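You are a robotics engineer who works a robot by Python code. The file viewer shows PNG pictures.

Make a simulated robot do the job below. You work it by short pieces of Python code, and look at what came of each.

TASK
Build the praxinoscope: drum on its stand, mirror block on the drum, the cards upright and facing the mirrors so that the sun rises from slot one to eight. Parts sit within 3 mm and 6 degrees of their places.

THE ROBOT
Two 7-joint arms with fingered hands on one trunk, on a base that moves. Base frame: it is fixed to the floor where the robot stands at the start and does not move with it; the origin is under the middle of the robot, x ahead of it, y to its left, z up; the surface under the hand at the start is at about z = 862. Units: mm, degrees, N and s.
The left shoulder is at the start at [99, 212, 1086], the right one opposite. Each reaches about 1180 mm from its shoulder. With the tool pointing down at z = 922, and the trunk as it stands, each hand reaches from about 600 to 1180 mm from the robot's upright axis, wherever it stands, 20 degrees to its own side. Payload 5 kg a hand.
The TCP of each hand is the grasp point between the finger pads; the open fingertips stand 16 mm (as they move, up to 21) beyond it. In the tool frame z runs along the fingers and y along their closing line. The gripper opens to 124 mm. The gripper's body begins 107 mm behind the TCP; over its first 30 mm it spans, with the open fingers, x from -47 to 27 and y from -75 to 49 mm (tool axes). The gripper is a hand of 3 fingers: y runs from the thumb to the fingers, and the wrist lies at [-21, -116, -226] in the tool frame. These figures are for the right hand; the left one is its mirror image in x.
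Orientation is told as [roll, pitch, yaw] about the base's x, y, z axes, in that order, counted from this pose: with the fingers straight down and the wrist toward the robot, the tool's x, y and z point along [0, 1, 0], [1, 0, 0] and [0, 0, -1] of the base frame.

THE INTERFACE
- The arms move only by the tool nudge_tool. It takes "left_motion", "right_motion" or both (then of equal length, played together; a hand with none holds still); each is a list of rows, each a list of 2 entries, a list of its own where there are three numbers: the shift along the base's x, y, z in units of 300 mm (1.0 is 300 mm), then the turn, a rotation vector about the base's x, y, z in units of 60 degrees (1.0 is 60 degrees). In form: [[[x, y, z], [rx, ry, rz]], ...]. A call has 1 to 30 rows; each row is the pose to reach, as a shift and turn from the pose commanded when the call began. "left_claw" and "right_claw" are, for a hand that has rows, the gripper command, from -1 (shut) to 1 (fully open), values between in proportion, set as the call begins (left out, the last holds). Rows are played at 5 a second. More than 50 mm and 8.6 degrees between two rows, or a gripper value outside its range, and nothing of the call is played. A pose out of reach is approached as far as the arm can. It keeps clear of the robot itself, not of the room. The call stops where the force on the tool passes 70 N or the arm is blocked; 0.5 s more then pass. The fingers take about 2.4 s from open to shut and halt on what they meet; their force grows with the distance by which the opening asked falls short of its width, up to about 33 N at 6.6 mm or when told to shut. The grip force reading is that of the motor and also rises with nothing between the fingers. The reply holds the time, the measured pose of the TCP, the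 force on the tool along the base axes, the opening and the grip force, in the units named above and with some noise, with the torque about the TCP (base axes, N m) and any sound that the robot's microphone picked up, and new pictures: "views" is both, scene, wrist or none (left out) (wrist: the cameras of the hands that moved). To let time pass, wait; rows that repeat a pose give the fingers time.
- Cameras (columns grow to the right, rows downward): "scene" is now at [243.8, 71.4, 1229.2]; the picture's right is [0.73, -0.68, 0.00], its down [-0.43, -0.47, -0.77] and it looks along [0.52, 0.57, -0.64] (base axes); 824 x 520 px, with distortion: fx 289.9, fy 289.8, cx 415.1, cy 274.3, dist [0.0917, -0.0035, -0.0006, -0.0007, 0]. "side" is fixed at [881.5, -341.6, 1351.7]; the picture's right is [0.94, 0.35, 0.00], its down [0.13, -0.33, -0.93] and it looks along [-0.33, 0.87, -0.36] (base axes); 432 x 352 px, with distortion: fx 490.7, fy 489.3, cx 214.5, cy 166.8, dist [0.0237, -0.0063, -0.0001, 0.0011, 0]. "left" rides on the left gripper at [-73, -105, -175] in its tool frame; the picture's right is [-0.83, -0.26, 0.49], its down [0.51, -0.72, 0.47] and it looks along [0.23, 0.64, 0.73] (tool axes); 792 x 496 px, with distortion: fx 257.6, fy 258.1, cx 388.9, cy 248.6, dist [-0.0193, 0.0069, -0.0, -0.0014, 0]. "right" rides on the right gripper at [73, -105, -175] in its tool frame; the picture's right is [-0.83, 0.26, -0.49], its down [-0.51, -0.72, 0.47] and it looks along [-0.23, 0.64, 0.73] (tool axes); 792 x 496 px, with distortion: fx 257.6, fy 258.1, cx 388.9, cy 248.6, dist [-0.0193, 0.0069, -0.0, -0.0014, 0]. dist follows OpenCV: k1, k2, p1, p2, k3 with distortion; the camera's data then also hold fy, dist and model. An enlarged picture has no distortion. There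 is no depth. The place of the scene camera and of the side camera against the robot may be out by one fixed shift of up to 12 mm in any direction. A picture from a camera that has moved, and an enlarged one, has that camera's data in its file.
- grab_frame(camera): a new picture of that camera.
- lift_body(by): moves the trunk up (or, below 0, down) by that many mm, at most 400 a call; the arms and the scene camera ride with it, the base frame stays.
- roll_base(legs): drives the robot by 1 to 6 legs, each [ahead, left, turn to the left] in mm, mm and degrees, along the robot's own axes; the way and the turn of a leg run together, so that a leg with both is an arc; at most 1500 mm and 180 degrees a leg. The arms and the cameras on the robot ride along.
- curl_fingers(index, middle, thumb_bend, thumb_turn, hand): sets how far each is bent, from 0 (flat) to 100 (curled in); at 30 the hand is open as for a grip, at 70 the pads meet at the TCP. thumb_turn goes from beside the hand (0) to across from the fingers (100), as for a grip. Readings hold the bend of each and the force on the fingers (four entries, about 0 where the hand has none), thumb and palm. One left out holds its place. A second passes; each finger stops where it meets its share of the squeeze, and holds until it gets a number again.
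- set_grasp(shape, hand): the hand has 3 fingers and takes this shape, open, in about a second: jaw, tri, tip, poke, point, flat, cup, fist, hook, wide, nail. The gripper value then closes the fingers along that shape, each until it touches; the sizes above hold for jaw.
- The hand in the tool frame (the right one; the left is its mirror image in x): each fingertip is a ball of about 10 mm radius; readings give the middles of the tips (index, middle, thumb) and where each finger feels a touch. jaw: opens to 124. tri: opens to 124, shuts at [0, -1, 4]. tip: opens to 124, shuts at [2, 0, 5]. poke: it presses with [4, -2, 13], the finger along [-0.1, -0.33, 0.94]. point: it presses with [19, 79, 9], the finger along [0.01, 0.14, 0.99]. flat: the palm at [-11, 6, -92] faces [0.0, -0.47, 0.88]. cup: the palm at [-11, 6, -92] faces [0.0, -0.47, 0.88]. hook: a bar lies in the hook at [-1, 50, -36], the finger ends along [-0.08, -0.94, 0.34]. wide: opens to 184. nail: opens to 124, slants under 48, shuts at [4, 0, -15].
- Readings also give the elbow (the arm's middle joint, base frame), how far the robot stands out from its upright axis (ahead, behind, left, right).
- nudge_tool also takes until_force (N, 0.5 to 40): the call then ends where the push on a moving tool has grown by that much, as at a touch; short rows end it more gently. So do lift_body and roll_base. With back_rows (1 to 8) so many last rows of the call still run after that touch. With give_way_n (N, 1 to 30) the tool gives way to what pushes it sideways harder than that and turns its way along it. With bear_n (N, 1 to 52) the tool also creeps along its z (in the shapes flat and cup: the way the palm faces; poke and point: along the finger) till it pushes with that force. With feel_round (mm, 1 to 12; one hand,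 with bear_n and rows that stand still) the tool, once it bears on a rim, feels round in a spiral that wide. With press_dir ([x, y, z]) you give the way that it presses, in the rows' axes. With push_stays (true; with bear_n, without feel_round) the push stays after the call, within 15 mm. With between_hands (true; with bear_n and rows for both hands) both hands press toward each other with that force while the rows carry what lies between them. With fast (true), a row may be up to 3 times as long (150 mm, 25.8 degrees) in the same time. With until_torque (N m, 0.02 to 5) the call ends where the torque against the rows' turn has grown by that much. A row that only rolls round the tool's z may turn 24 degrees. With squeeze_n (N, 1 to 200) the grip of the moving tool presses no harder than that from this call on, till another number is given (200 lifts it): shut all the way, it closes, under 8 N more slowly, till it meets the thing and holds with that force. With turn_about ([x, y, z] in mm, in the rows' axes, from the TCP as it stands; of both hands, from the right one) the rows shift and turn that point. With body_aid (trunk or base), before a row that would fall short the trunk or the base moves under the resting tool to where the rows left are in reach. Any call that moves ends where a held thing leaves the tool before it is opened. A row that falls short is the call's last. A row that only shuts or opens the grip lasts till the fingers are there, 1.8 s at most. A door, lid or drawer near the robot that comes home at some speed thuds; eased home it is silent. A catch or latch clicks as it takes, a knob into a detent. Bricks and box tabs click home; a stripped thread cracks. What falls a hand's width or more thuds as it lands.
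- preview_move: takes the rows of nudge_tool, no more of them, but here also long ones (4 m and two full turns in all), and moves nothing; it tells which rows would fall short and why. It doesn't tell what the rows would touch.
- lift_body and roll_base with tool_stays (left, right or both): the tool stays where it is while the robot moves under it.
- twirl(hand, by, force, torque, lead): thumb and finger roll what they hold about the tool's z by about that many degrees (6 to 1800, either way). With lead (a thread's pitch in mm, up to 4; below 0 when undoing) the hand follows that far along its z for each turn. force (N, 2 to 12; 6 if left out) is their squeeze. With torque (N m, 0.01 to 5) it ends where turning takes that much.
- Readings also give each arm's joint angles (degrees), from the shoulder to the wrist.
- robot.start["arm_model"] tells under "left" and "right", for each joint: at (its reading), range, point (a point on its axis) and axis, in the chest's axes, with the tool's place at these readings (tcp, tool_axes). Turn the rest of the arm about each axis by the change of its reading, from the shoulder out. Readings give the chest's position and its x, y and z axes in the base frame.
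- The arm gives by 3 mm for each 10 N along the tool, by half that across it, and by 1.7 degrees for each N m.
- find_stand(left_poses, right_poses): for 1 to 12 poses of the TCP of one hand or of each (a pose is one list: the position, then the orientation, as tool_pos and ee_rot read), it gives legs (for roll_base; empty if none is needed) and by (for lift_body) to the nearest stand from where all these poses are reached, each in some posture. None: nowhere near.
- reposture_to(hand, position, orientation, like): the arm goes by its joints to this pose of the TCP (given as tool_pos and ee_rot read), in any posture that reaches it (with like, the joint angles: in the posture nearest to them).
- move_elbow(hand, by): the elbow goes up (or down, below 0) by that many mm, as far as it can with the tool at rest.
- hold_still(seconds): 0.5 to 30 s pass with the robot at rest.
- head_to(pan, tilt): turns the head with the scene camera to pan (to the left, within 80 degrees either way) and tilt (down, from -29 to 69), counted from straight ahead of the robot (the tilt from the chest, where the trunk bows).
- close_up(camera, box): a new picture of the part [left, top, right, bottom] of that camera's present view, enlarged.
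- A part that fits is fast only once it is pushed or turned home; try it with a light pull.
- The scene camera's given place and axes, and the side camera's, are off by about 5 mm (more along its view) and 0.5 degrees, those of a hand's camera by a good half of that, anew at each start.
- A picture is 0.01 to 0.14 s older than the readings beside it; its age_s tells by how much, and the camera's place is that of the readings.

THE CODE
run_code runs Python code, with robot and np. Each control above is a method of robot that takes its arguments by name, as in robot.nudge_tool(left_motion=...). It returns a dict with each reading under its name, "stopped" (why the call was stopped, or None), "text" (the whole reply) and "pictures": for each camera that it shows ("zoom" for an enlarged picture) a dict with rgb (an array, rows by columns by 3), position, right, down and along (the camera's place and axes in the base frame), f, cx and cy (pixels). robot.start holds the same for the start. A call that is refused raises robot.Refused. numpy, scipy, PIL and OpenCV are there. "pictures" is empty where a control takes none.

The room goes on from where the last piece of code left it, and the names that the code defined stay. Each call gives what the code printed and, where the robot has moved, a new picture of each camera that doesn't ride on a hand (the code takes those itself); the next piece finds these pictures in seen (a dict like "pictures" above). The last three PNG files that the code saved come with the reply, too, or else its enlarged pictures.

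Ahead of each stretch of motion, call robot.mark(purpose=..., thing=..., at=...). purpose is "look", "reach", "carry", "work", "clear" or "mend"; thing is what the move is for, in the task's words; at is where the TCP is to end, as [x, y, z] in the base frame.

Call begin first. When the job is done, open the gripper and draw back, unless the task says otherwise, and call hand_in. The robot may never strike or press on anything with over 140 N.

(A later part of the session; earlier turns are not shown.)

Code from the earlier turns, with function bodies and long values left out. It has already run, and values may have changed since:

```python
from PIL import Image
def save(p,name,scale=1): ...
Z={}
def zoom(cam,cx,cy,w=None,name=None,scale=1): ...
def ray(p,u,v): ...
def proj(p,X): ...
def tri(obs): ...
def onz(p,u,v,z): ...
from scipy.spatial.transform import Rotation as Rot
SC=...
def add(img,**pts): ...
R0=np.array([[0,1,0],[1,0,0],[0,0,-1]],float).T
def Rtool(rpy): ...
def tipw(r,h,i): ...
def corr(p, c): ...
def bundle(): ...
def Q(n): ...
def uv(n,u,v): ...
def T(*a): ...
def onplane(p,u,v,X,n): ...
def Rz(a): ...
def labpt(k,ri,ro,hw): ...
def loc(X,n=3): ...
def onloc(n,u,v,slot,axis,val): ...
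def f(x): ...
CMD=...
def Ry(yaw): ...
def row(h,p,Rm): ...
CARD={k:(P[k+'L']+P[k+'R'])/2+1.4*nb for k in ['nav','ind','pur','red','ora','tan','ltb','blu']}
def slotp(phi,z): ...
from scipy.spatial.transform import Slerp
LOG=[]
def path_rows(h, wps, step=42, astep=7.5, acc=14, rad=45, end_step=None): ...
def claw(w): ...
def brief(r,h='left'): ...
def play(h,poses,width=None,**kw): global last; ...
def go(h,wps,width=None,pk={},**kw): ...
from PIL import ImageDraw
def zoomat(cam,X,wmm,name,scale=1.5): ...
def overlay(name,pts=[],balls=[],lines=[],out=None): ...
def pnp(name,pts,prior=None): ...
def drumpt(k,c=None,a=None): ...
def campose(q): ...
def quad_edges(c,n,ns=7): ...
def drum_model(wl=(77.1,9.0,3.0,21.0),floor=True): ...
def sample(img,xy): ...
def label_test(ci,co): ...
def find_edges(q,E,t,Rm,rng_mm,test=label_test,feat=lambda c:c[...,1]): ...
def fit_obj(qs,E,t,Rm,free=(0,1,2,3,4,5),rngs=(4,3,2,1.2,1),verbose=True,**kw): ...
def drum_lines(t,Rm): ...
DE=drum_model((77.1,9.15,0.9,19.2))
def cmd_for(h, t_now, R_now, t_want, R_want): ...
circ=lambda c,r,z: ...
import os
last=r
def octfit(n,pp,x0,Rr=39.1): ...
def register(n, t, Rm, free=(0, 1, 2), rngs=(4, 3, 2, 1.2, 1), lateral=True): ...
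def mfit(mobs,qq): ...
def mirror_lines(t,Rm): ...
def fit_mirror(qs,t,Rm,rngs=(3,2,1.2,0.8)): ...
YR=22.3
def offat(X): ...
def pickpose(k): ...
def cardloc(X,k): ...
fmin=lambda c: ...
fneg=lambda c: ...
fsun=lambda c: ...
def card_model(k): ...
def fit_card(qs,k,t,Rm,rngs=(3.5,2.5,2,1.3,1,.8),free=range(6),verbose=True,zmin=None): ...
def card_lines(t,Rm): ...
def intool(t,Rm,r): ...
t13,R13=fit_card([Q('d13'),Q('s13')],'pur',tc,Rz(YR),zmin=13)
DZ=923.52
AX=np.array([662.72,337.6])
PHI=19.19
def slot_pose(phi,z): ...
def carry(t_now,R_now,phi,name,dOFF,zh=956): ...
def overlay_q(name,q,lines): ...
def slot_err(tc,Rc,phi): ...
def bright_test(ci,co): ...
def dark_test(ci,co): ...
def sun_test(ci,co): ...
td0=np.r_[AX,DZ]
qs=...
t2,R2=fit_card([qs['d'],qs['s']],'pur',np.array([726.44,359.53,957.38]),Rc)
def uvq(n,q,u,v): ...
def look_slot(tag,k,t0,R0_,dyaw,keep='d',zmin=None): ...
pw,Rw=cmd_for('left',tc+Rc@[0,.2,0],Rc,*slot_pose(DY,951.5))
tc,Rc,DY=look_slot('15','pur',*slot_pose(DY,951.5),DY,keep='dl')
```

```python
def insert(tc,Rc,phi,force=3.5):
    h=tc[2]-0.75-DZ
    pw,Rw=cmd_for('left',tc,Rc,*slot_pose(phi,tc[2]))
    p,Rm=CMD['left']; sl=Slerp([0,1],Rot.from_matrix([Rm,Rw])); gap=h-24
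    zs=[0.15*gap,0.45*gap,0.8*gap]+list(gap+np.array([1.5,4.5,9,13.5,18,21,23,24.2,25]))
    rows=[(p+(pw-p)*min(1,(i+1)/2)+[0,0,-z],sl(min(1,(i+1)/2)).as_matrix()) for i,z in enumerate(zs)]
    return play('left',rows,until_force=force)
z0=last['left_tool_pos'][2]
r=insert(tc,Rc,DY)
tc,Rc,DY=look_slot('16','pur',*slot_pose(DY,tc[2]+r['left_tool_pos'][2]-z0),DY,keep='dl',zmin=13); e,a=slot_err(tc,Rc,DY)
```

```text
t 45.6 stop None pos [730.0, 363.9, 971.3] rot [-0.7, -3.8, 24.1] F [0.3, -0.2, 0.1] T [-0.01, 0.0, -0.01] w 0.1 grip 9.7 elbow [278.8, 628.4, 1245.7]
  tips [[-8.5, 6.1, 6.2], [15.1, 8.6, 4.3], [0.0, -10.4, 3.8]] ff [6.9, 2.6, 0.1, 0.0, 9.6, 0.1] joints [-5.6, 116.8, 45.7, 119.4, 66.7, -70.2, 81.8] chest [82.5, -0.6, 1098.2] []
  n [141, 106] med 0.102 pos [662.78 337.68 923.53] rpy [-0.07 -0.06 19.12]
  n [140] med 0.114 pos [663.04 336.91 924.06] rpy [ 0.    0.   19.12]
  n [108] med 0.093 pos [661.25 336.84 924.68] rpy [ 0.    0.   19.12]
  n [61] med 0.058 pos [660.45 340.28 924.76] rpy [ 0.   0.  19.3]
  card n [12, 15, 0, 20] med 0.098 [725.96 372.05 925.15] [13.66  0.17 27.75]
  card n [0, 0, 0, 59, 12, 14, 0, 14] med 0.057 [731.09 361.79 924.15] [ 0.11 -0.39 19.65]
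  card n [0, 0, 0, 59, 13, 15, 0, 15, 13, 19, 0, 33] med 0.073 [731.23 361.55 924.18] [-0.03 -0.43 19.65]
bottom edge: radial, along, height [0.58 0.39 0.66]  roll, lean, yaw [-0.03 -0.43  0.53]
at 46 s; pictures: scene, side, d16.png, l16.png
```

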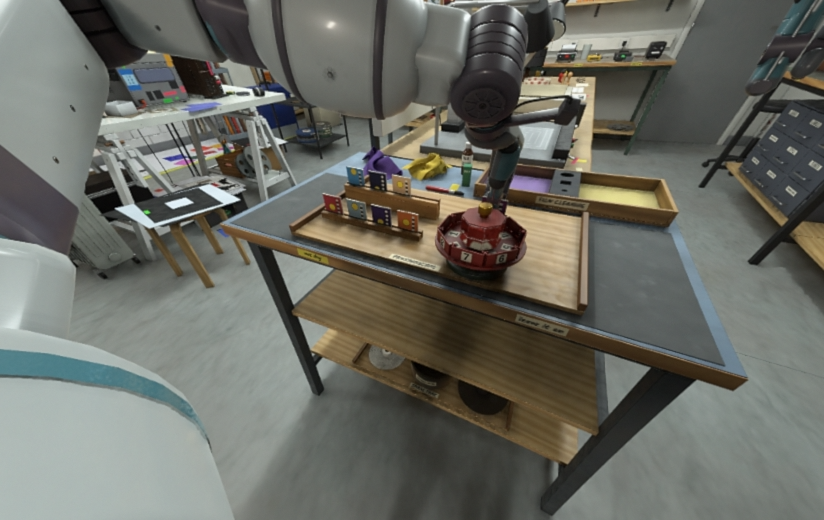

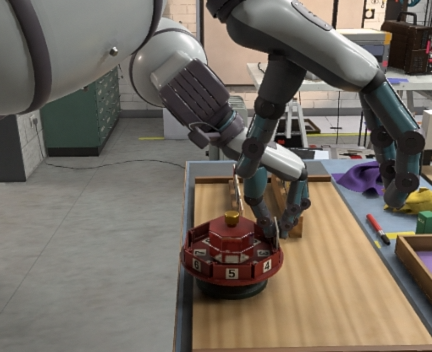

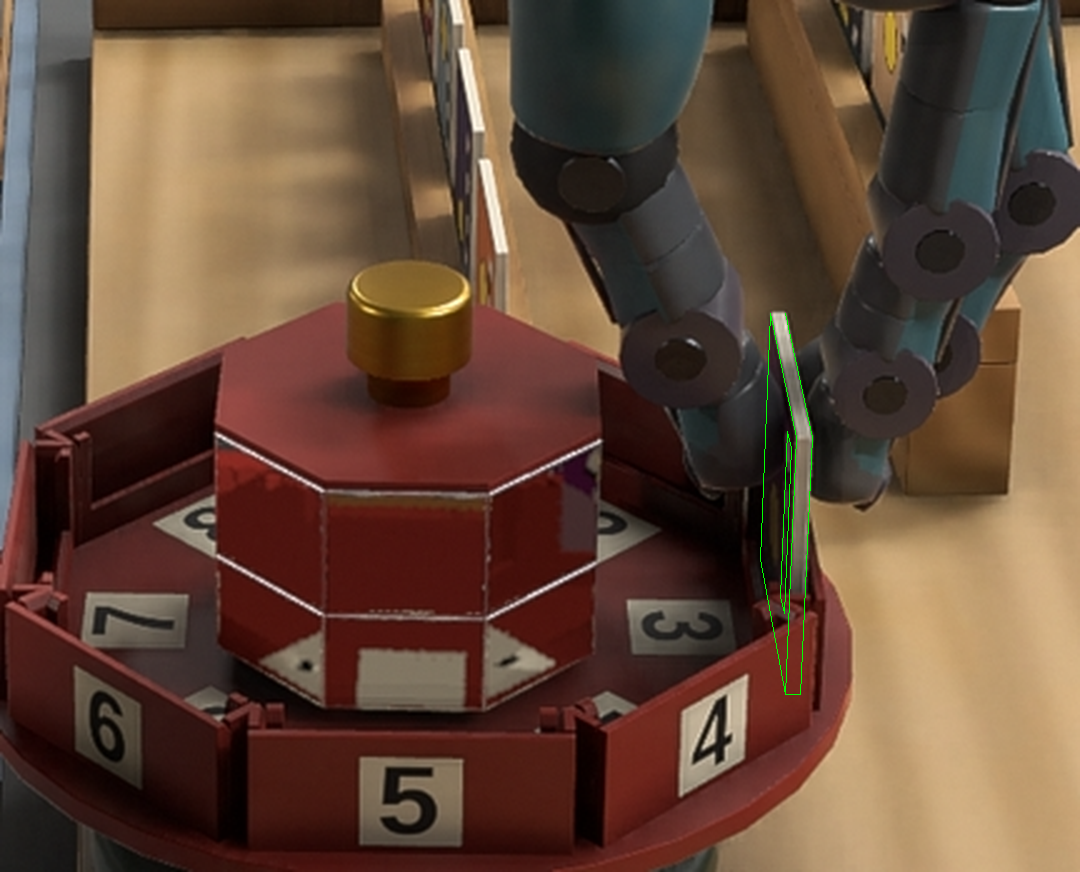

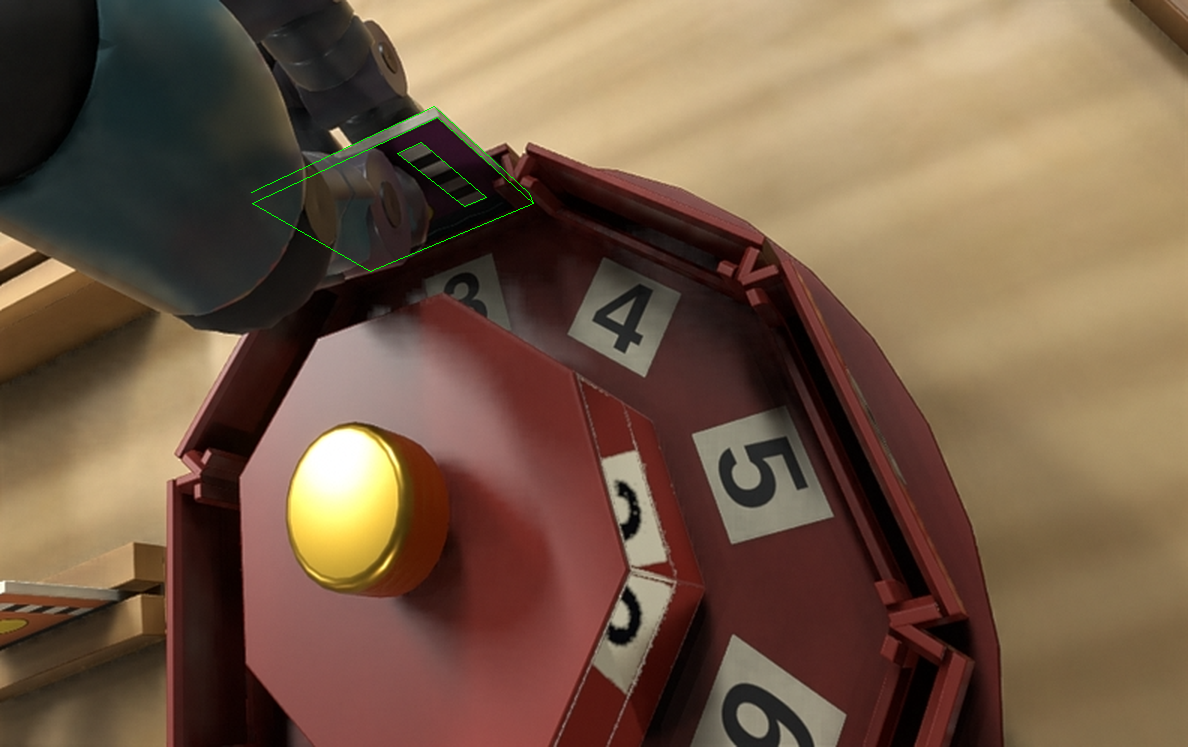

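```python
def turn_drum(deg=45,force=4):
    p,Rm=CMD['left']; rd=np.array(last['left_tool_pos']); print('cmd-reading',p-rd)
    c=np.r_[AX,0]-np.array([2.2,-1.9,0])+0.5*np.r_[(p-rd)[:2],0]
    fr=np.cumsum([1.2,2.6,3.8,4.5,4.7,4.7,4.7,4.7,4.5,3.8,2.8,1.9,1.1]); fr=fr/fr[-1]
    rows=[(c+Rz(deg*f)@(p-c),Rz(deg*f)@Rm) for f in fr]
    robot.mark(purpose='work',thing='drum, turned to bring the next slot round',at=[float(x) for x in rows[-1][0]])
    return play('left',rows,until_force=force)
def look_drum(tag,dyaw,keep='d',rngs=(7,5,4,3,2,1.2,1)):
    X=np.r_[AX,955]
    zoomat('side',X,215,'d'+tag,2.5); zoomat('scene',X,225,'s'+tag,1.5)
    td,Rd=fit_obj([Q('d'+tag),Q('s'+tag)],DE,np.r_[AX,DZ],Rz(dyaw),rngs=rngs)
    for c in 'ds':
        if c not in keep: os.remove(c+tag+'.png')
    return Rot.from_matrix(Rd).as_euler('xyz',degrees=True)[2]
r=turn_drum()
DY=look_drum('17',DY+45,keep='ds')
```

```text
cmd-reading [ 0.8  -2.42 -1.34]
t 48.7 stop None pos [694.0, 404.0, 972.4] rot [-0.6, -3.7, 68.6] F [0.4, 0.4, -0.1] T [0.02, -0.02, -0.02] w 0.1 grip 9.8 elbow [315.5, 595.2, 1281.5]
  tips [[-8.5, 6.1, 6.2], [15.1, 8.6, 4.3], [0.2, -11.9, 4.6]] ff [6.9, 2.8, 0.0, 0.0, 9.4, 0.0] joints [-7.5, 123.7, 45.5, 117.2, 74.2, -96.4, 120.0] chest [82.8, -1.0, 1100.4] []
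  n [151, 176] med 0.087 pos [662.52 337.49 923.62] rpy [-0.07  0.03 63.06]
at 49 s; pictures: scene, side, d17.png, s17.png
```

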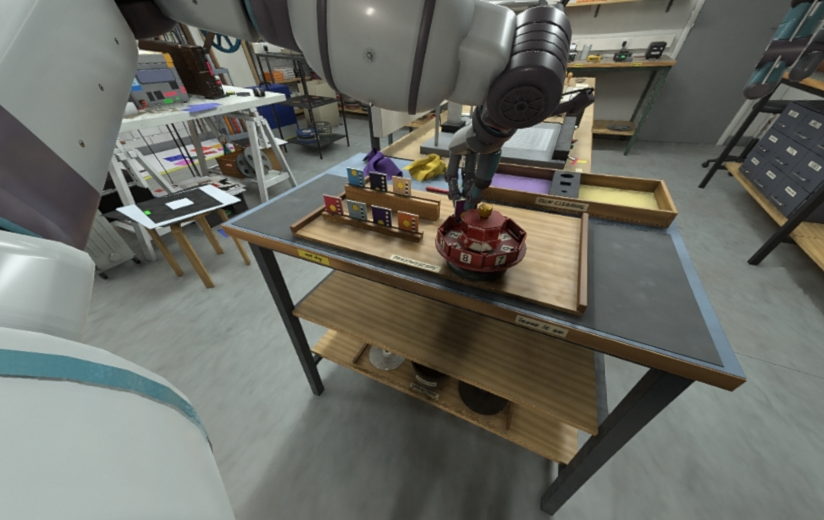

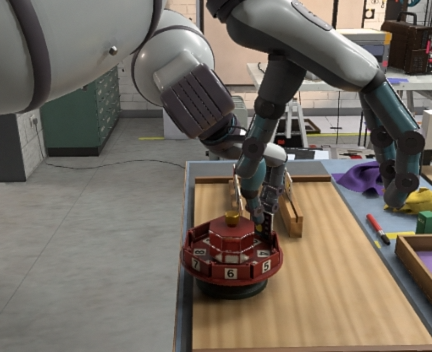

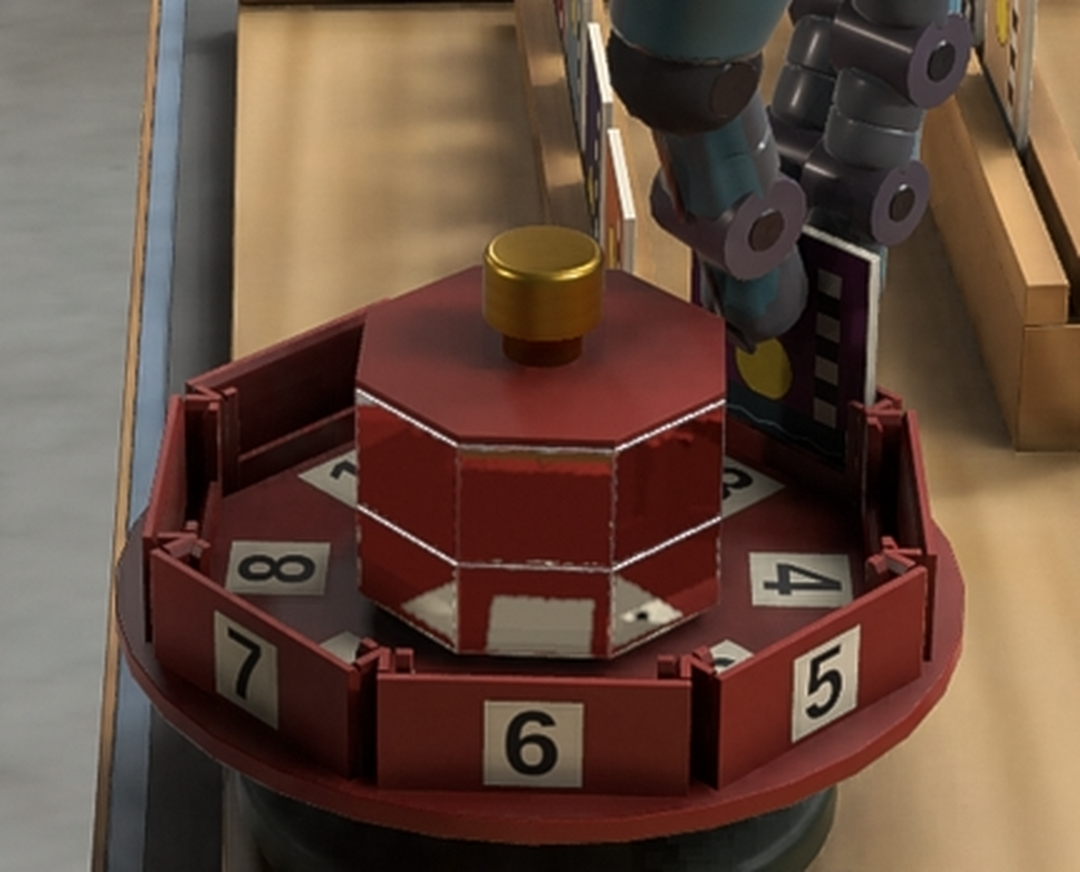

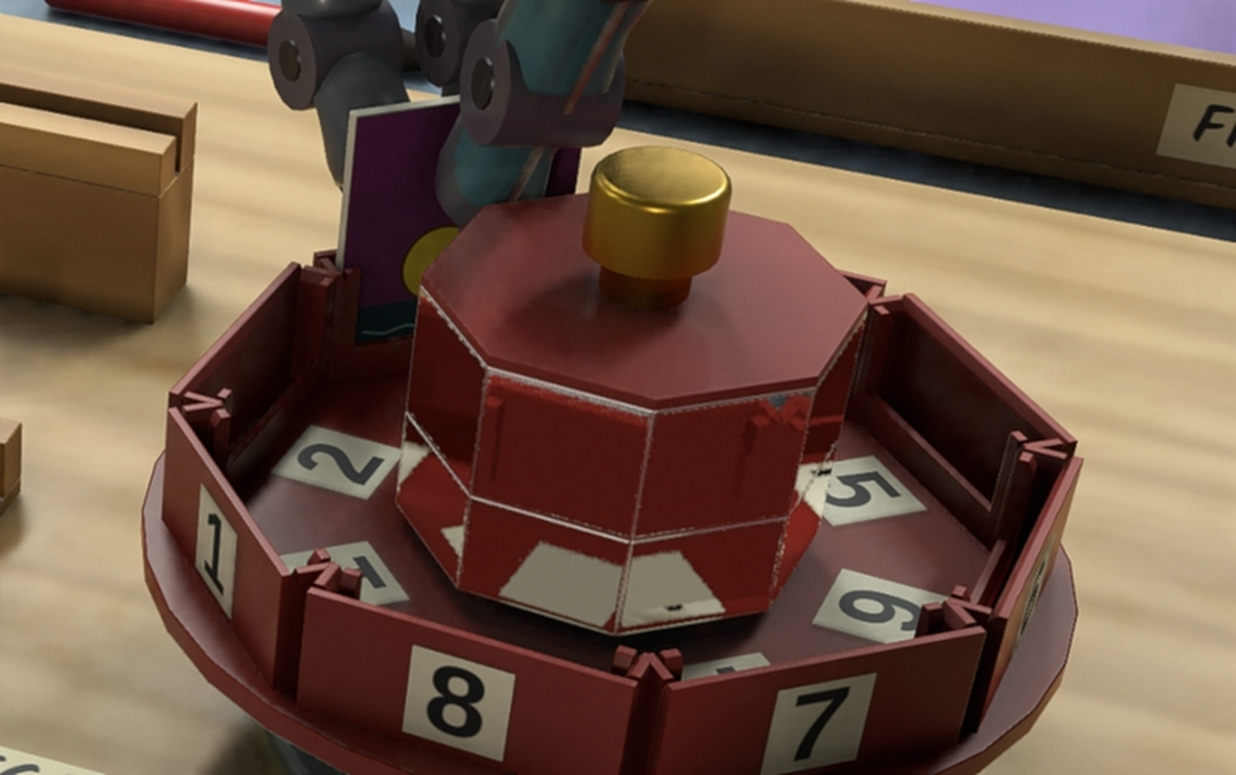

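```python
r15=[l for l in LOG if abs(l['clock']-42.9)<0.06][0]
tl,Rl=fit_card([Q('l15')],'pur',np.array([730.6,362.8,953.5]),Rz(19.1))
IT,IR=intool(tl,Rl,r15); print(IT,IT+IR@[0,0,44],Rot.from_matrix(R0@IR).as_euler('xyz',degrees=True))
IR=R0.T@Rot.from_euler('xyz',[0,4.0,-4.5],degrees=True).as_matrix()
GP=IT+IR@[0,0,44]; GP[0]=3.5; GP[2]=5.3     # the point of the card 11 mm under its top, in the tool frame as the hand camera sees it
def camoff(X): return np.array([1.5,-2.0+0.008*(X[1]-500),-0.8])
def fetch(k,name,width=15):
    p,Rm=CMD['left']
    robot.mark(purpose='clear',thing='card in its slot',at=[float(x) for x in p])
    play('left',[(p,Rm)],width=width)
    Rg=Rz(YR)@IR.T; X=CARD[k]-[0,0,11]; g=X-camoff(X)-Rg@GP+[0.3,-0.6,-1.2]
    robot.mark(purpose='reach',thing=name,at=[float(x) for x in g])
    r=go('left',[(np.r_[p[:2],1030],Rm,26),(np.r_[g[:2],max(g[2]+62,1005)],Rg,36),(g,Rg)],pk=dict(step=40,acc=8,end_step=3))
    return r
def look_rack(tag,k,keep='l'):
    tc=CARD[k]-[0,0,55]
    zoomat('left',CARD[k]+[0,0,-22],150,'l'+tag,1.5)
    tl,Rl=fit_card([Q('l'+tag)],k,tc-camoff(tc),Rz(YR),zmin=13,rngs=(5,4,3,2,1.3,1,.8))
    gp=intool(tl+Rl@[0,0,44],Rl,last)[0]; print('in tool',gp,'wanted',GP,'W-cam',tc-tl)
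    if 'l' in keep: overlay('l'+tag,lines=card_lines(tl,Rl))
    else: os.remove('l'+tag+'.png')
    return gp,tl,Rl
r=fetch('red','card 4 (red)')
gp,tl,Rl=look_rack('18','red')
DY=look_drum('18',DY)
```

```text
card n [37, 28, 4, 39] med 0.042 [730.89 363.17 952.67] [ 0.4  -0.05 18.63]
[ 1.14 -3.45 45.7 ] [ 0.83 -0.37  1.81] [ 0.05  4.04 -4.98]
t 50.1 stop None pos [693.9, 404.0, 972.3] rot [-0.5, -3.7, 68.6] F [0.6, -0.4, -0.5] T [-0.03, 0.02, -0.02] w 14.7 grip 0.0 elbow [315.3, 594.3, 1278.9]
  tips [[-9.4, 16.8, 4.9], [15.5, 16.5, 4.9], [-0.5, -19.0, 4.1]] ff [0.0, 0.1, 0.1, 0.1, 0.1, 0.0] joints [-7.5, 123.8, 45.5, 117.2, 74.3, -96.4, 120.0] chest [82.8, -1.0, 1100.4] []
t 53.8 stop None pos [551.8, 686.6, 927.9] rot [-0.1, -4.1, 26.7] F [0.3, 0.5, -0.6] T [0.0, 0.02, -0.01] w 14.8 grip 0.0 elbow [45.9, 654.8, 914.4]
  tips [[-8.0, 16.7, 5.1], [15.5, 16.5, 4.9], [-0.5, -19.0, 4.1]] ff [0.0, 0.1, 0.1, 0.1, 0.0, 0.0] joints [12.2, 64.6, 52.3, 116.4, 57.2, -86.5, 27.8] chest [83.3, -0.2, 1097.9] []
  card n [44, 32, 0, 41] med 0.04 [548.84 690.13 878.75] [-0.38  0.45 21.82]
in tool [ 4.76 -1.05  5.09] wanted [ 3.5  -0.39  5.3 ] W-cam [ 1.91 -0.57 -1.25]
  n [158, 169] med 0.099 pos [662.46 337.52 923.55] rpy [-0.06  0.02 63.68]
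at 54 s; pictures: scene, side, l18.png, d18.png
```

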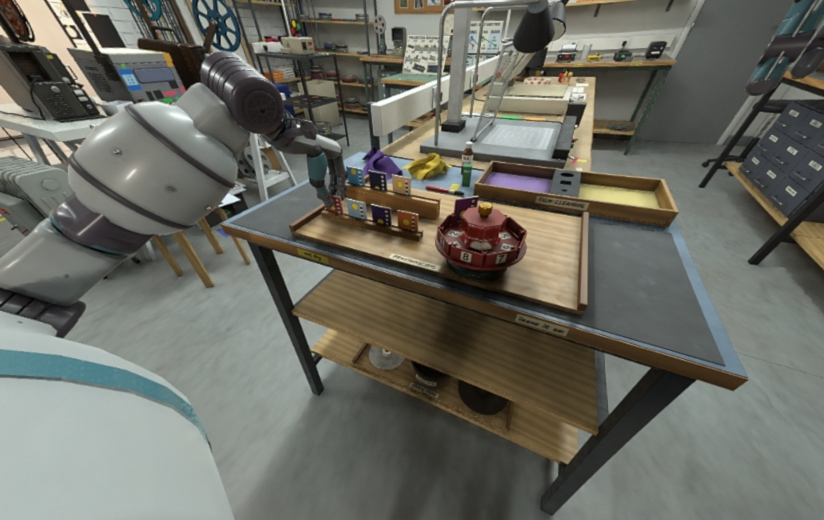

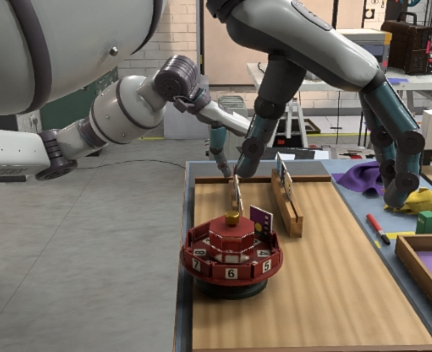

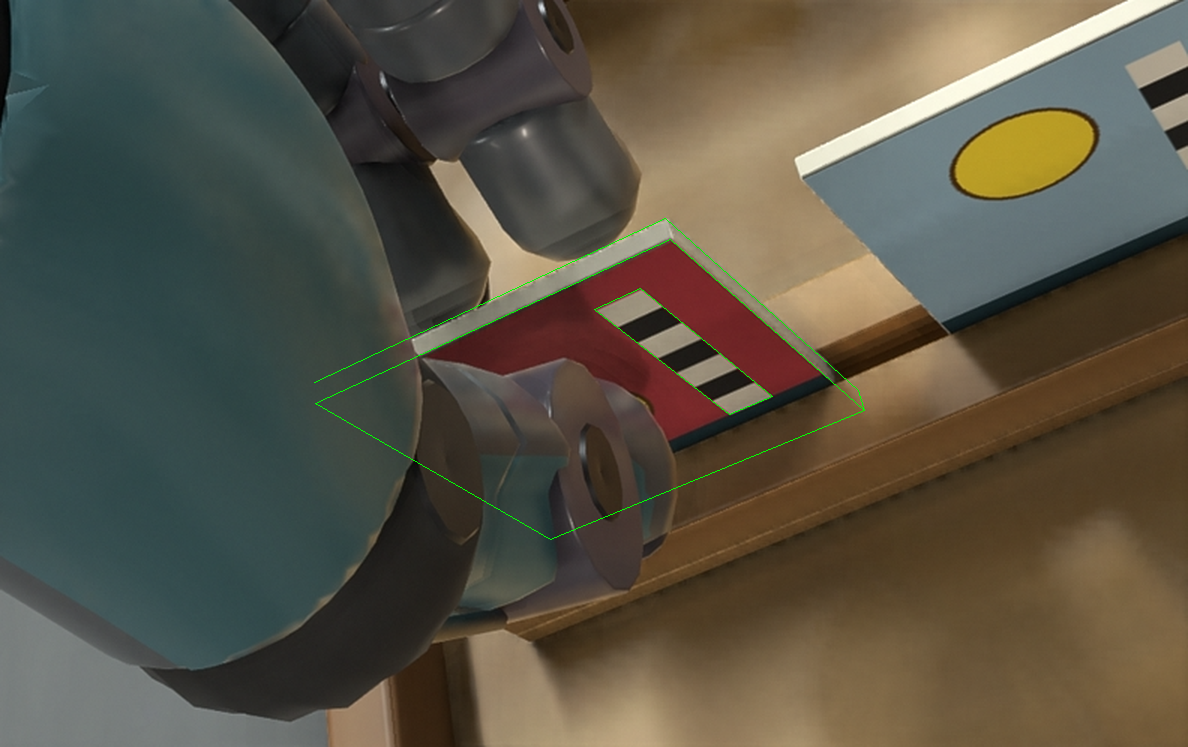

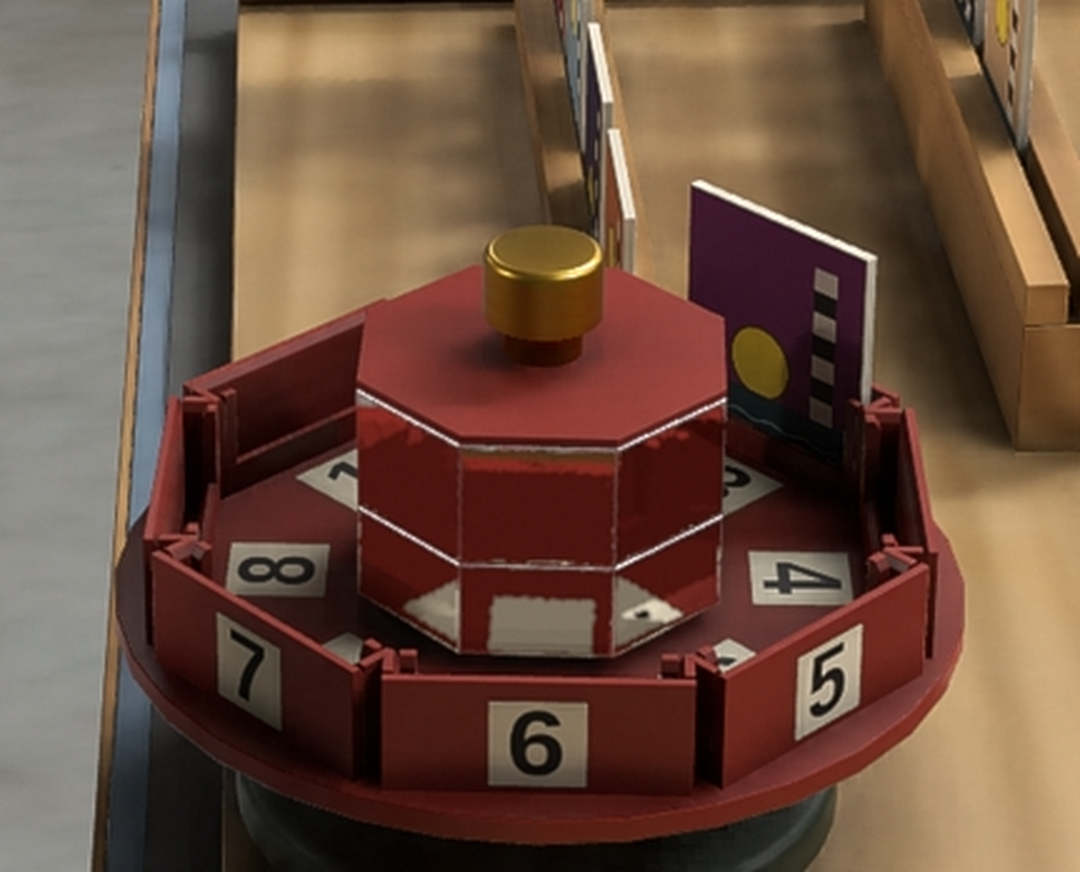

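```python
def phi_of(n): return (DY-45*(n-3)+180)%360-180
def pinch(gp):
    p,Rm=CMD['left']; d=np.array([0,gp[1]-GP[1],0]); 
    if abs(gp[0]-GP[0])>2.5: d[0]=gp[0]-GP[0]
    if np.linalg.norm(d)>1.0: return play('left',[(p+Rm@d,Rm)]*4,width=0,squeeze_n=10)
    return play('left',[(p,Rm)],width=0,squeeze_n=10)
r=pinch(gp)
BIAS=np.zeros(3)
r=carry(CARD['red']-[0,0,55],Rz(YR),phi_of(4),'card 4 (red) into slot 4',BIAS,zh=954)
tc,Rc,DY=look_slot('19','red',*slot_pose(phi_of(4),954),DY,keep='dl'); e,a=slot_err(tc,Rc,phi_of(4))
```

```text
t 54.9 stop None pos [551.9, 686.7, 928.1] rot [-0.2, -4.0, 26.7] F [-0.5, 0.6, 0.4] T [-0.01, 0.03, -0.02] w 0.1 grip 10.2 elbow [45.9, 654.8, 914.4]
  tips [[-9.4, 9.4, 4.9], [14.7, 9.9, 4.8], [0.5, -11.4, 3.7]] ff [1.3, 2.0, 0.0, 0.0, 4.6, 0.0] joints [12.2, 64.6, 52.4, 116.4, 57.2, -86.5, 27.8] chest [83.3, -0.1, 1097.8] []
t 59.4 stop None pos [730.6, 359.5, 1004.4] rot [-0.2, -4.2, 23.3] F [-0.8, 0.3, 0.5] T [0.02, 0.0, -0.03] w 0.0 grip 10.3 elbow [270.9, 622.0, 1264.7]
  tips [[-7.6, 8.2, 4.8], [15.6, 8.8, 3.8], [0.2, -10.3, 3.9]] ff [5.9, 3.6, 0.0, 0.1, 9.5, 0.0] joints [-2.3, 117.9, 45.3, 118.6, 69.9, -70.7, 79.2] chest [82.6, 1.1, 1099.4] []
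  n [154, 105] med 0.123 pos [662.48 337.78 923.41] rpy [-0.08  0.04 63.61]
  n [151] med 0.108 pos [662.72 337.12 923.93] rpy [ 0.    0.   63.61]
  n [105] med 0.104 pos [660.94 336.72 924.57] rpy [ 0.    0.   63.61]
  n [62] med 0.062 pos [660.44 339.42 924.68] rpy [ 0.   0.  63.7]
  card n [38, 25, 0, 16] med 0.042 [732.18 362.49 955.16] [ 0.5  -0.24 22.68]
  card n [0, 0, 0, 78, 43, 36, 18, 14] med 0.085 [731.49 362.02 956.6 ] [ 1.08 -0.85 23.64]
  card n [0, 0, 0, 78, 43, 36, 18, 14, 38, 26, 0, 15] med 0.09 [731.53 361.96 956.57] [ 0.89 -0.82 23.62]
bottom edge: radial, along, height [ 0.97  1.32 33.05]  roll, lean, yaw [ 0.89 -0.82  5.  ]
at 59 s; pictures: scene, side, d19.png, l19.png
```

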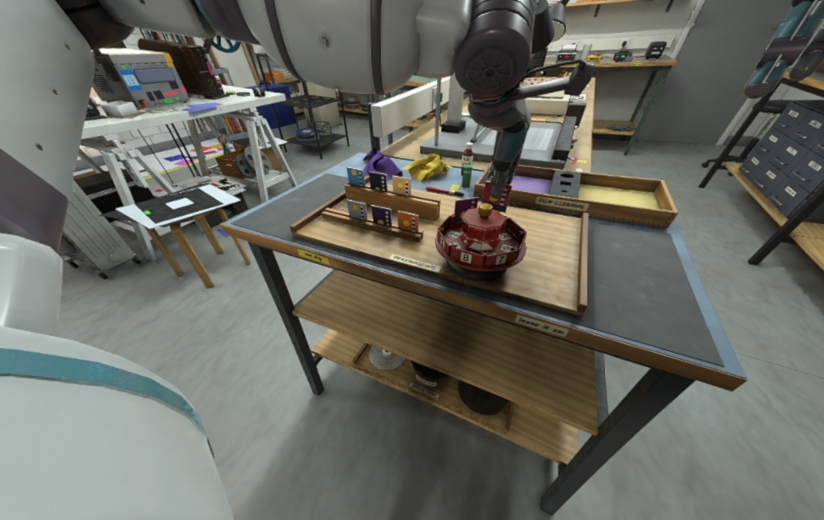

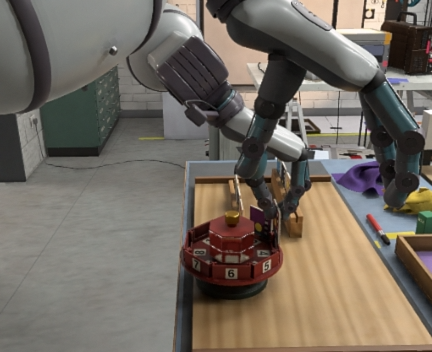

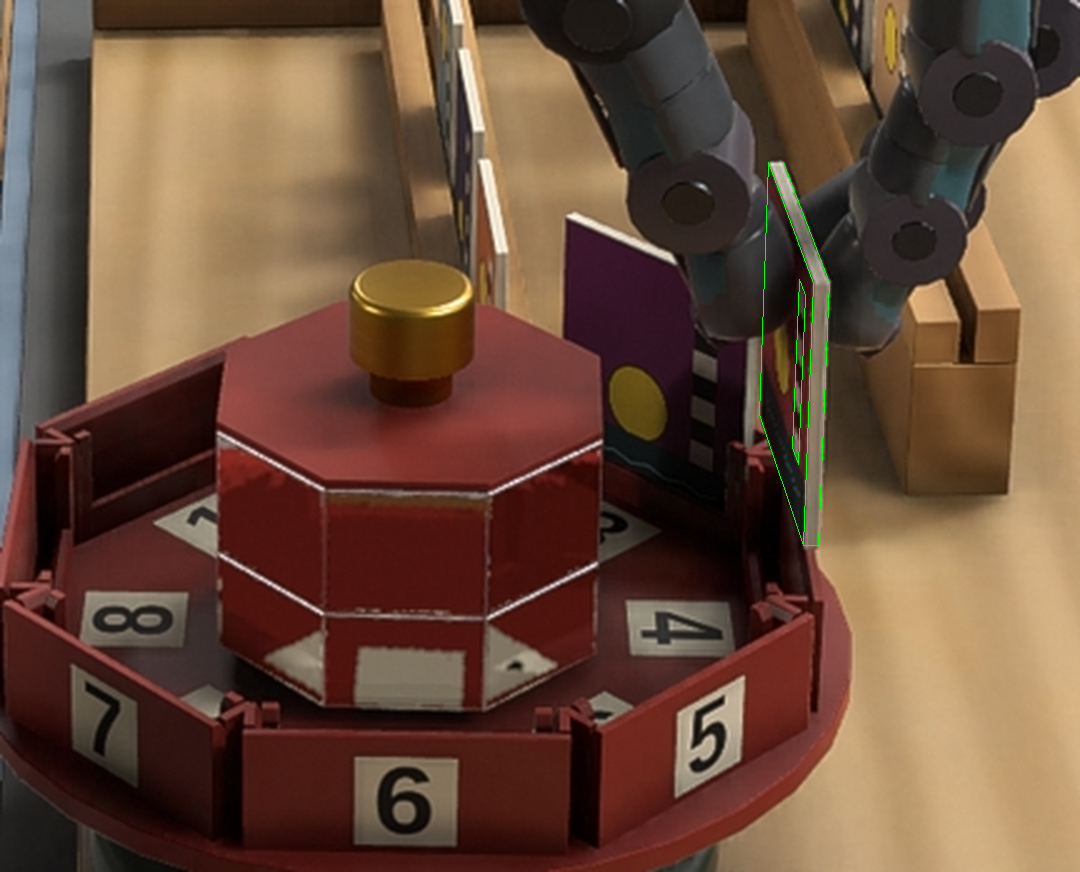

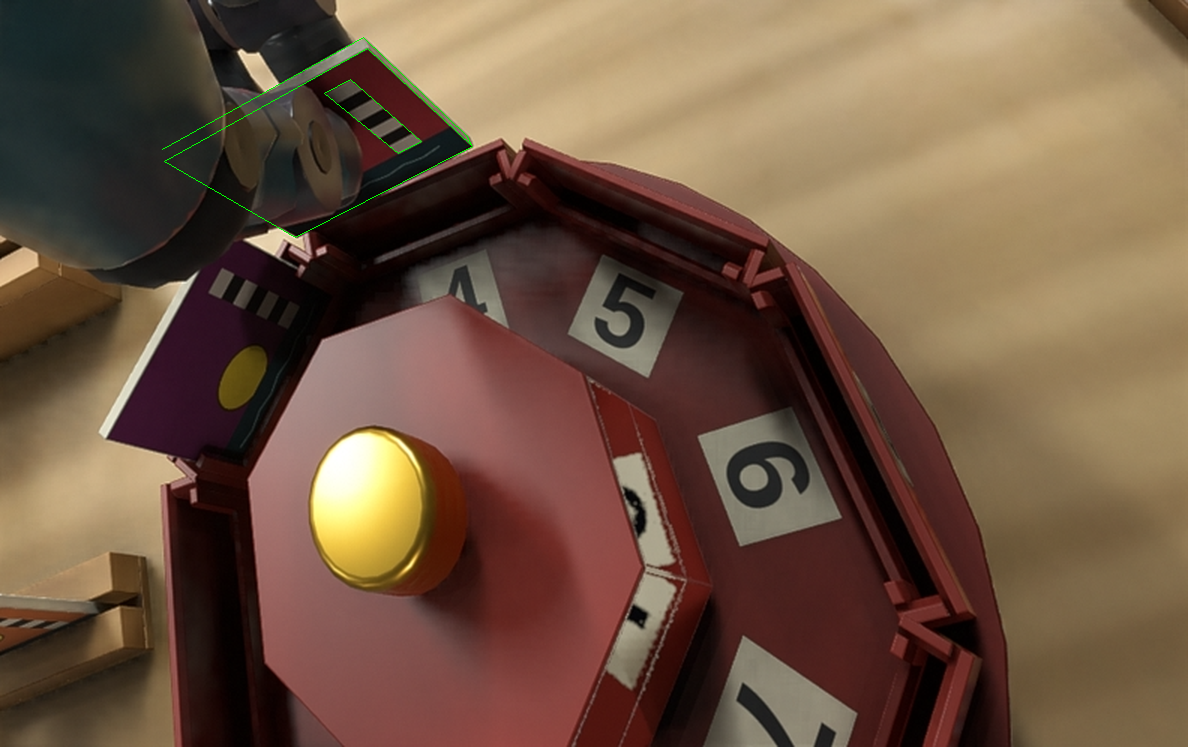

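```python
def insert(tc,Rc,phi,force=3.5,bias=(-0.2,-0.3)):
    h=tc[2]-0.75-DZ
    tw,Rw=slot_pose(phi,tc[2]); tw=tw+Rw@[bias[0],bias[1],0]
    pw,Rw=cmd_for('left',tc,Rc,tw,Rw)
    p,Rm=CMD['left']; sl=Slerp([0,1],Rot.from_matrix([Rm,Rw])); gap=h-24
    zs=[0.12*gap,0.32*gap,0.55*gap,0.8*gap]+list(gap+np.array([1.2,4.5,9,13.5,18,21,23,24.4,25.4])); fs=[.35,.75,1]+[1]*20
    rows=[(p+(pw-p)*f+[0,0,-z],sl(f).as_matrix()) for f,z in zip(fs,zs)]
    return play('left',rows,until_force=force)
def seat(tag,k,n,keep='d'):
    global tc,Rc,DY
    z0=last['left_tool_pos'][2]
    r=insert(tc,Rc,phi_of(n))
    t0,R0_=slot_pose(phi_of(n),tc[2]+r['left_tool_pos'][2]-z0)
    X=np.r_[AX+(t0[:2]-AX)*0.35,965]
    zoomat('side',X,205,'d'+tag,2.5); zoomat('scene',X,225,'s'+tag,1.5); zoomat('left',np.r_[AX+(t0[:2]-AX)*0.3+[10,-25],940],250,'l'+tag,1.5)
    td0=np.r_[AX,DZ]; td,Rd=fit_obj([Q('d'+tag),Q('s'+tag)],DE,td0,Rz(DY),rngs=(6,4,3,2,1.2,1)); DY=Rot.from_matrix(Rd).as_euler('xyz',degrees=True)[2]
    qs={'d':register('d'+tag,td0,Rz(DY)),'s':register('s'+tag,td0,Rz(DY)),'l':register('l'+tag,td0,Rz(DY),free=(0,1,2,5),rngs=(6,4,3,2,1.2,1),lateral=False)}
    tc,Rc=fit_card(list(qs.values()),k,t0,R0_,zmin=18,rngs=(2.5,2,1.3,1,.8))
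    for c in 'dsl':
        if c in keep: overlay_q(c+tag,qs[c],card_lines(tc,Rc))
        else: os.remove(c+tag+'.png')
    return slot_err(tc,Rc,phi_of(n))
e,a=seat('20','red',4)
```

```text
t 62.3 stop None pos [730.5, 358.1, 972.6] rot [-1.4, -3.5, 18.4] F [0.4, 0.1, 1.4] T [-0.01, -0.01, -0.03] w 0.0 grip 10.3 elbow [266.3, 633.9, 1241.5]
  tips [[-7.6, 8.2, 4.8], [15.6, 8.8, 3.8], [0.2, -10.3, 3.9]] ff [6.1, 3.9, 0.1, 0.1, 9.5, 0.0] joints [-4.2, 115.5, 44.4, 119.4, 68.3, -65.8, 75.8] chest [84.3, 0.5, 1096.9] []
  n [141, 108] med 0.145 pos [662.55 337.73 923.48] rpy [ 0.21  0.33 63.37]
  n [140] med 0.134 pos [664.3  333.33 926.67] rpy [ 0.    0.   63.37]
  n [105] med 0.108 pos [662.09 337.32 923.86] rpy [ 0.    0.   63.37]
  n [63] med 0.064 pos [660.64 339.25 923.64] rpy [ 0.    0.   63.51]
  card n [0, 0, 0, 60, 11, 16, 0, 14, 13, 18, 0, 14] med 0.086 [731.61 360.36 924.15] [ 0.06 -1.51 19.13]
bottom edge: radial, along, height [ 0.55 -0.11  0.63]  roll, lean, yaw [ 0.06 -1.51  0.75]
at 62 s; pictures: scene, side, d20.png
```

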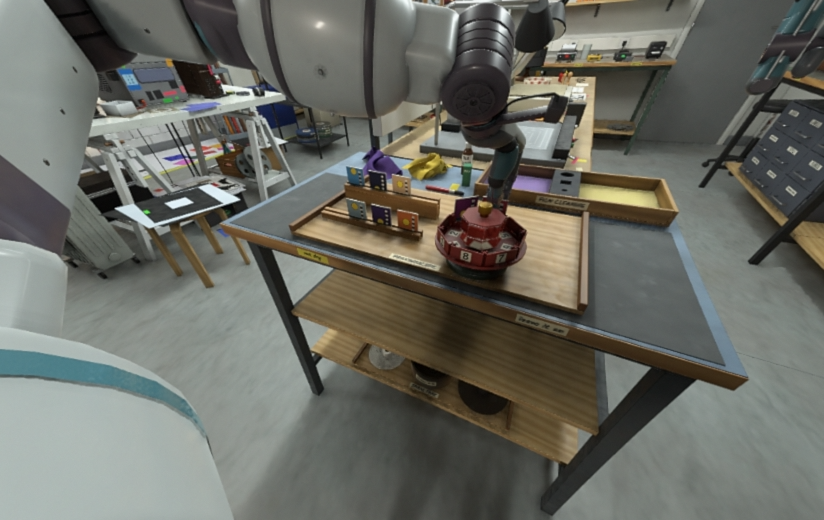

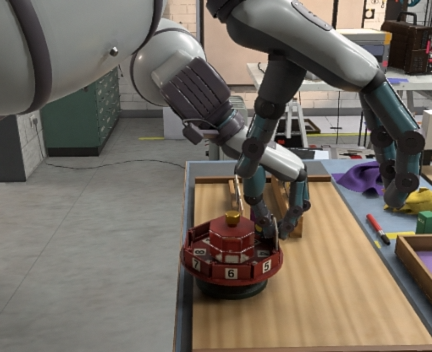

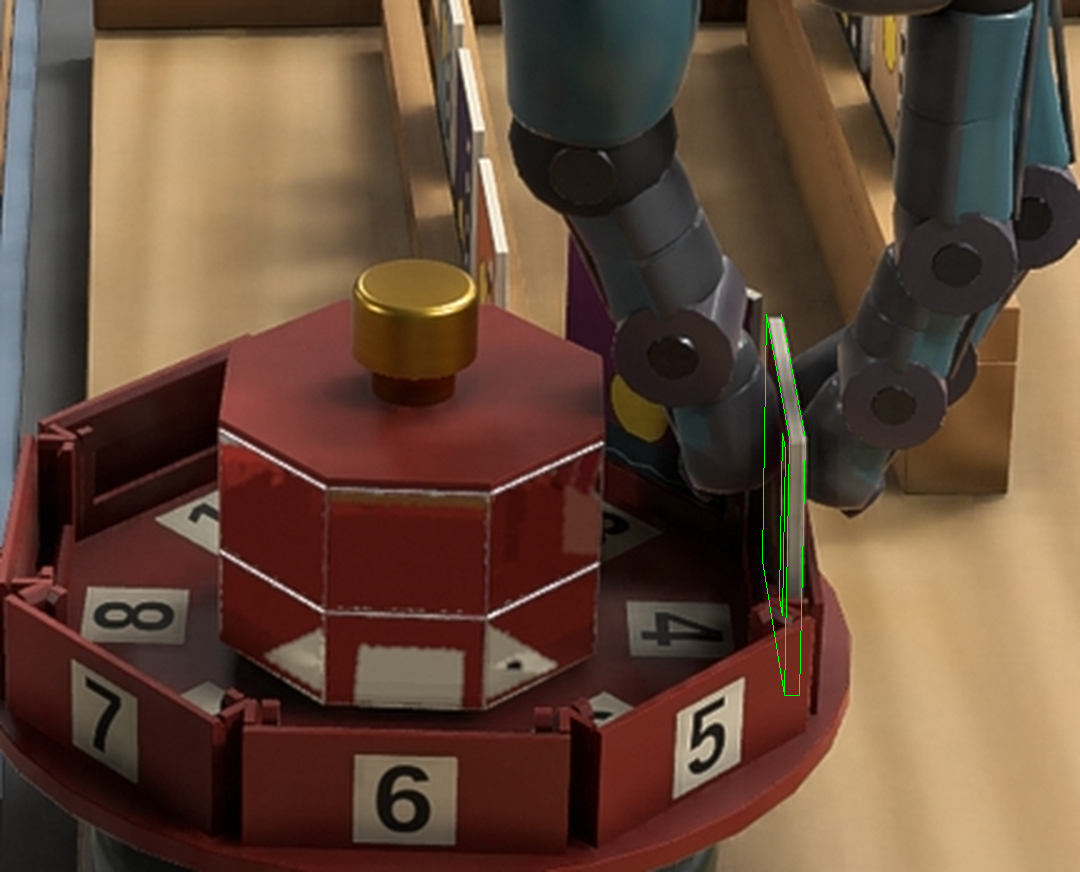

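```python
def turn_drum(force=4):
    p,Rm=CMD['left']; rd=np.array(last['left_tool_pos'])
    cur=[phi_of(n) for n in range(1,9)]; cur=cur[int(np.argmin(np.abs(np.array(cur)-19)))]
    deg=45+float(np.clip(19.3-cur,-2,2))
    up=float(np.clip(0.45*last['left_wrist_force'][2],0,1.2))
    c=np.r_[AX,0]-np.array([2.2,-1.9,0])+0.5*np.r_[(p-rd)[:2],0]
    fr=np.cumsum([1.2,2.6,3.8,4.5,4.7,4.7,4.7,4.7,4.5,3.8,2.8,1.9,1.1]); fr=fr/fr[-1]
    rows=[(c+Rz(deg*f)@(p-c)+[0,0,up*(1-f*f)-0.4*f],Rz(deg*f)@Rm) for f in fr]
    robot.mark(purpose='work',thing='drum, turned to bring the next slot round',at=[float(x) for x in rows[-1][0]])
    return play('left',rows,until_force=force),deg
r,deg=turn_drum()
assert r['stopped'] is None
IR=R0.T@Rot.from_euler('xyz',[0,3.7,-1.5],degrees=True).as_matrix()
r=fetch('ora','card 5 (orange)')
gp,tl,Rl=look_rack('21','ora')
DY=look_drum('21',DY+deg)
```

```text
t 65.4 stop None pos [695.1, 403.4, 971.6] rot [-1.5, -3.4, 64.0] F [1.4, -0.7, 0.5] T [-0.01, 0.02, 0.01] w 0.0 grip 9.8 elbow [301.1, 601.3, 1283.6]
  tips [[-7.3, 8.3, 4.0], [14.9, 8.6, 5.8], [0.2, -10.3, 3.9]] ff [6.0, 3.7, 0.0, 0.0, 9.7, 0.0] joints [-5.3, 122.8, 43.3, 118.5, 72.7, -92.4, 116.8] chest [82.4, 0.3, 1099.5] []
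t 66.8 stop None pos [695.2, 403.6, 971.2] rot [-1.4, -3.5, 63.9] F [0.3, 0.6, -0.8] T [-0.01, 0.0, 0.01] w 14.1 grip 0.0 elbow [301.1, 601.3, 1283.6]
  tips [[-7.8, 16.9, 4.8], [14.6, 16.8, 5.1], [0.1, -18.9, 4.8]] ff [0.1, 0.0, 0.0, 0.1, 0.0, 0.0] joints [-5.3, 122.8, 43.3, 118.5, 72.6, -92.4, 116.7] chest [82.4, 0.4, 1099.5] []
t 69.9 stop None pos [626.7, 504.6, 927.6] rot [0.1, -3.9, 24.0] F [-0.7, -0.1, 0.6] T [0.0, -0.01, -0.02] w 14.3 grip 0.0 elbow [122.4, 688.7, 1068.4]
  tips [[-7.8, 16.9, 4.8], [14.6, 16.8, 5.1], [0.1, -18.9, 4.8]] ff [0.1, 0.1, 0.0, 0.1, 0.0, 0.1] joints [9.3, 86.7, 36.8, 126.5, 58.4, -78.3, 59.6] chest [84.0, 0.4, 1098.4] []
  card n [43, 34, 4, 37] med 0.075 [626.05 506.2  880.  ] [-0.18  0.34 21.9 ]
in tool [1.85 0.08 3.62] wanted [ 3.5  -0.39  5.3 ] W-cam [ 0.54 -0.82 -2.41]
  n [157, 169] med 0.088 pos [663.03 336.73 923.7 ] rpy [ -0.02   0.06 108.75]
at 70 s; pictures: scene, side, l21.png, d21.png
```

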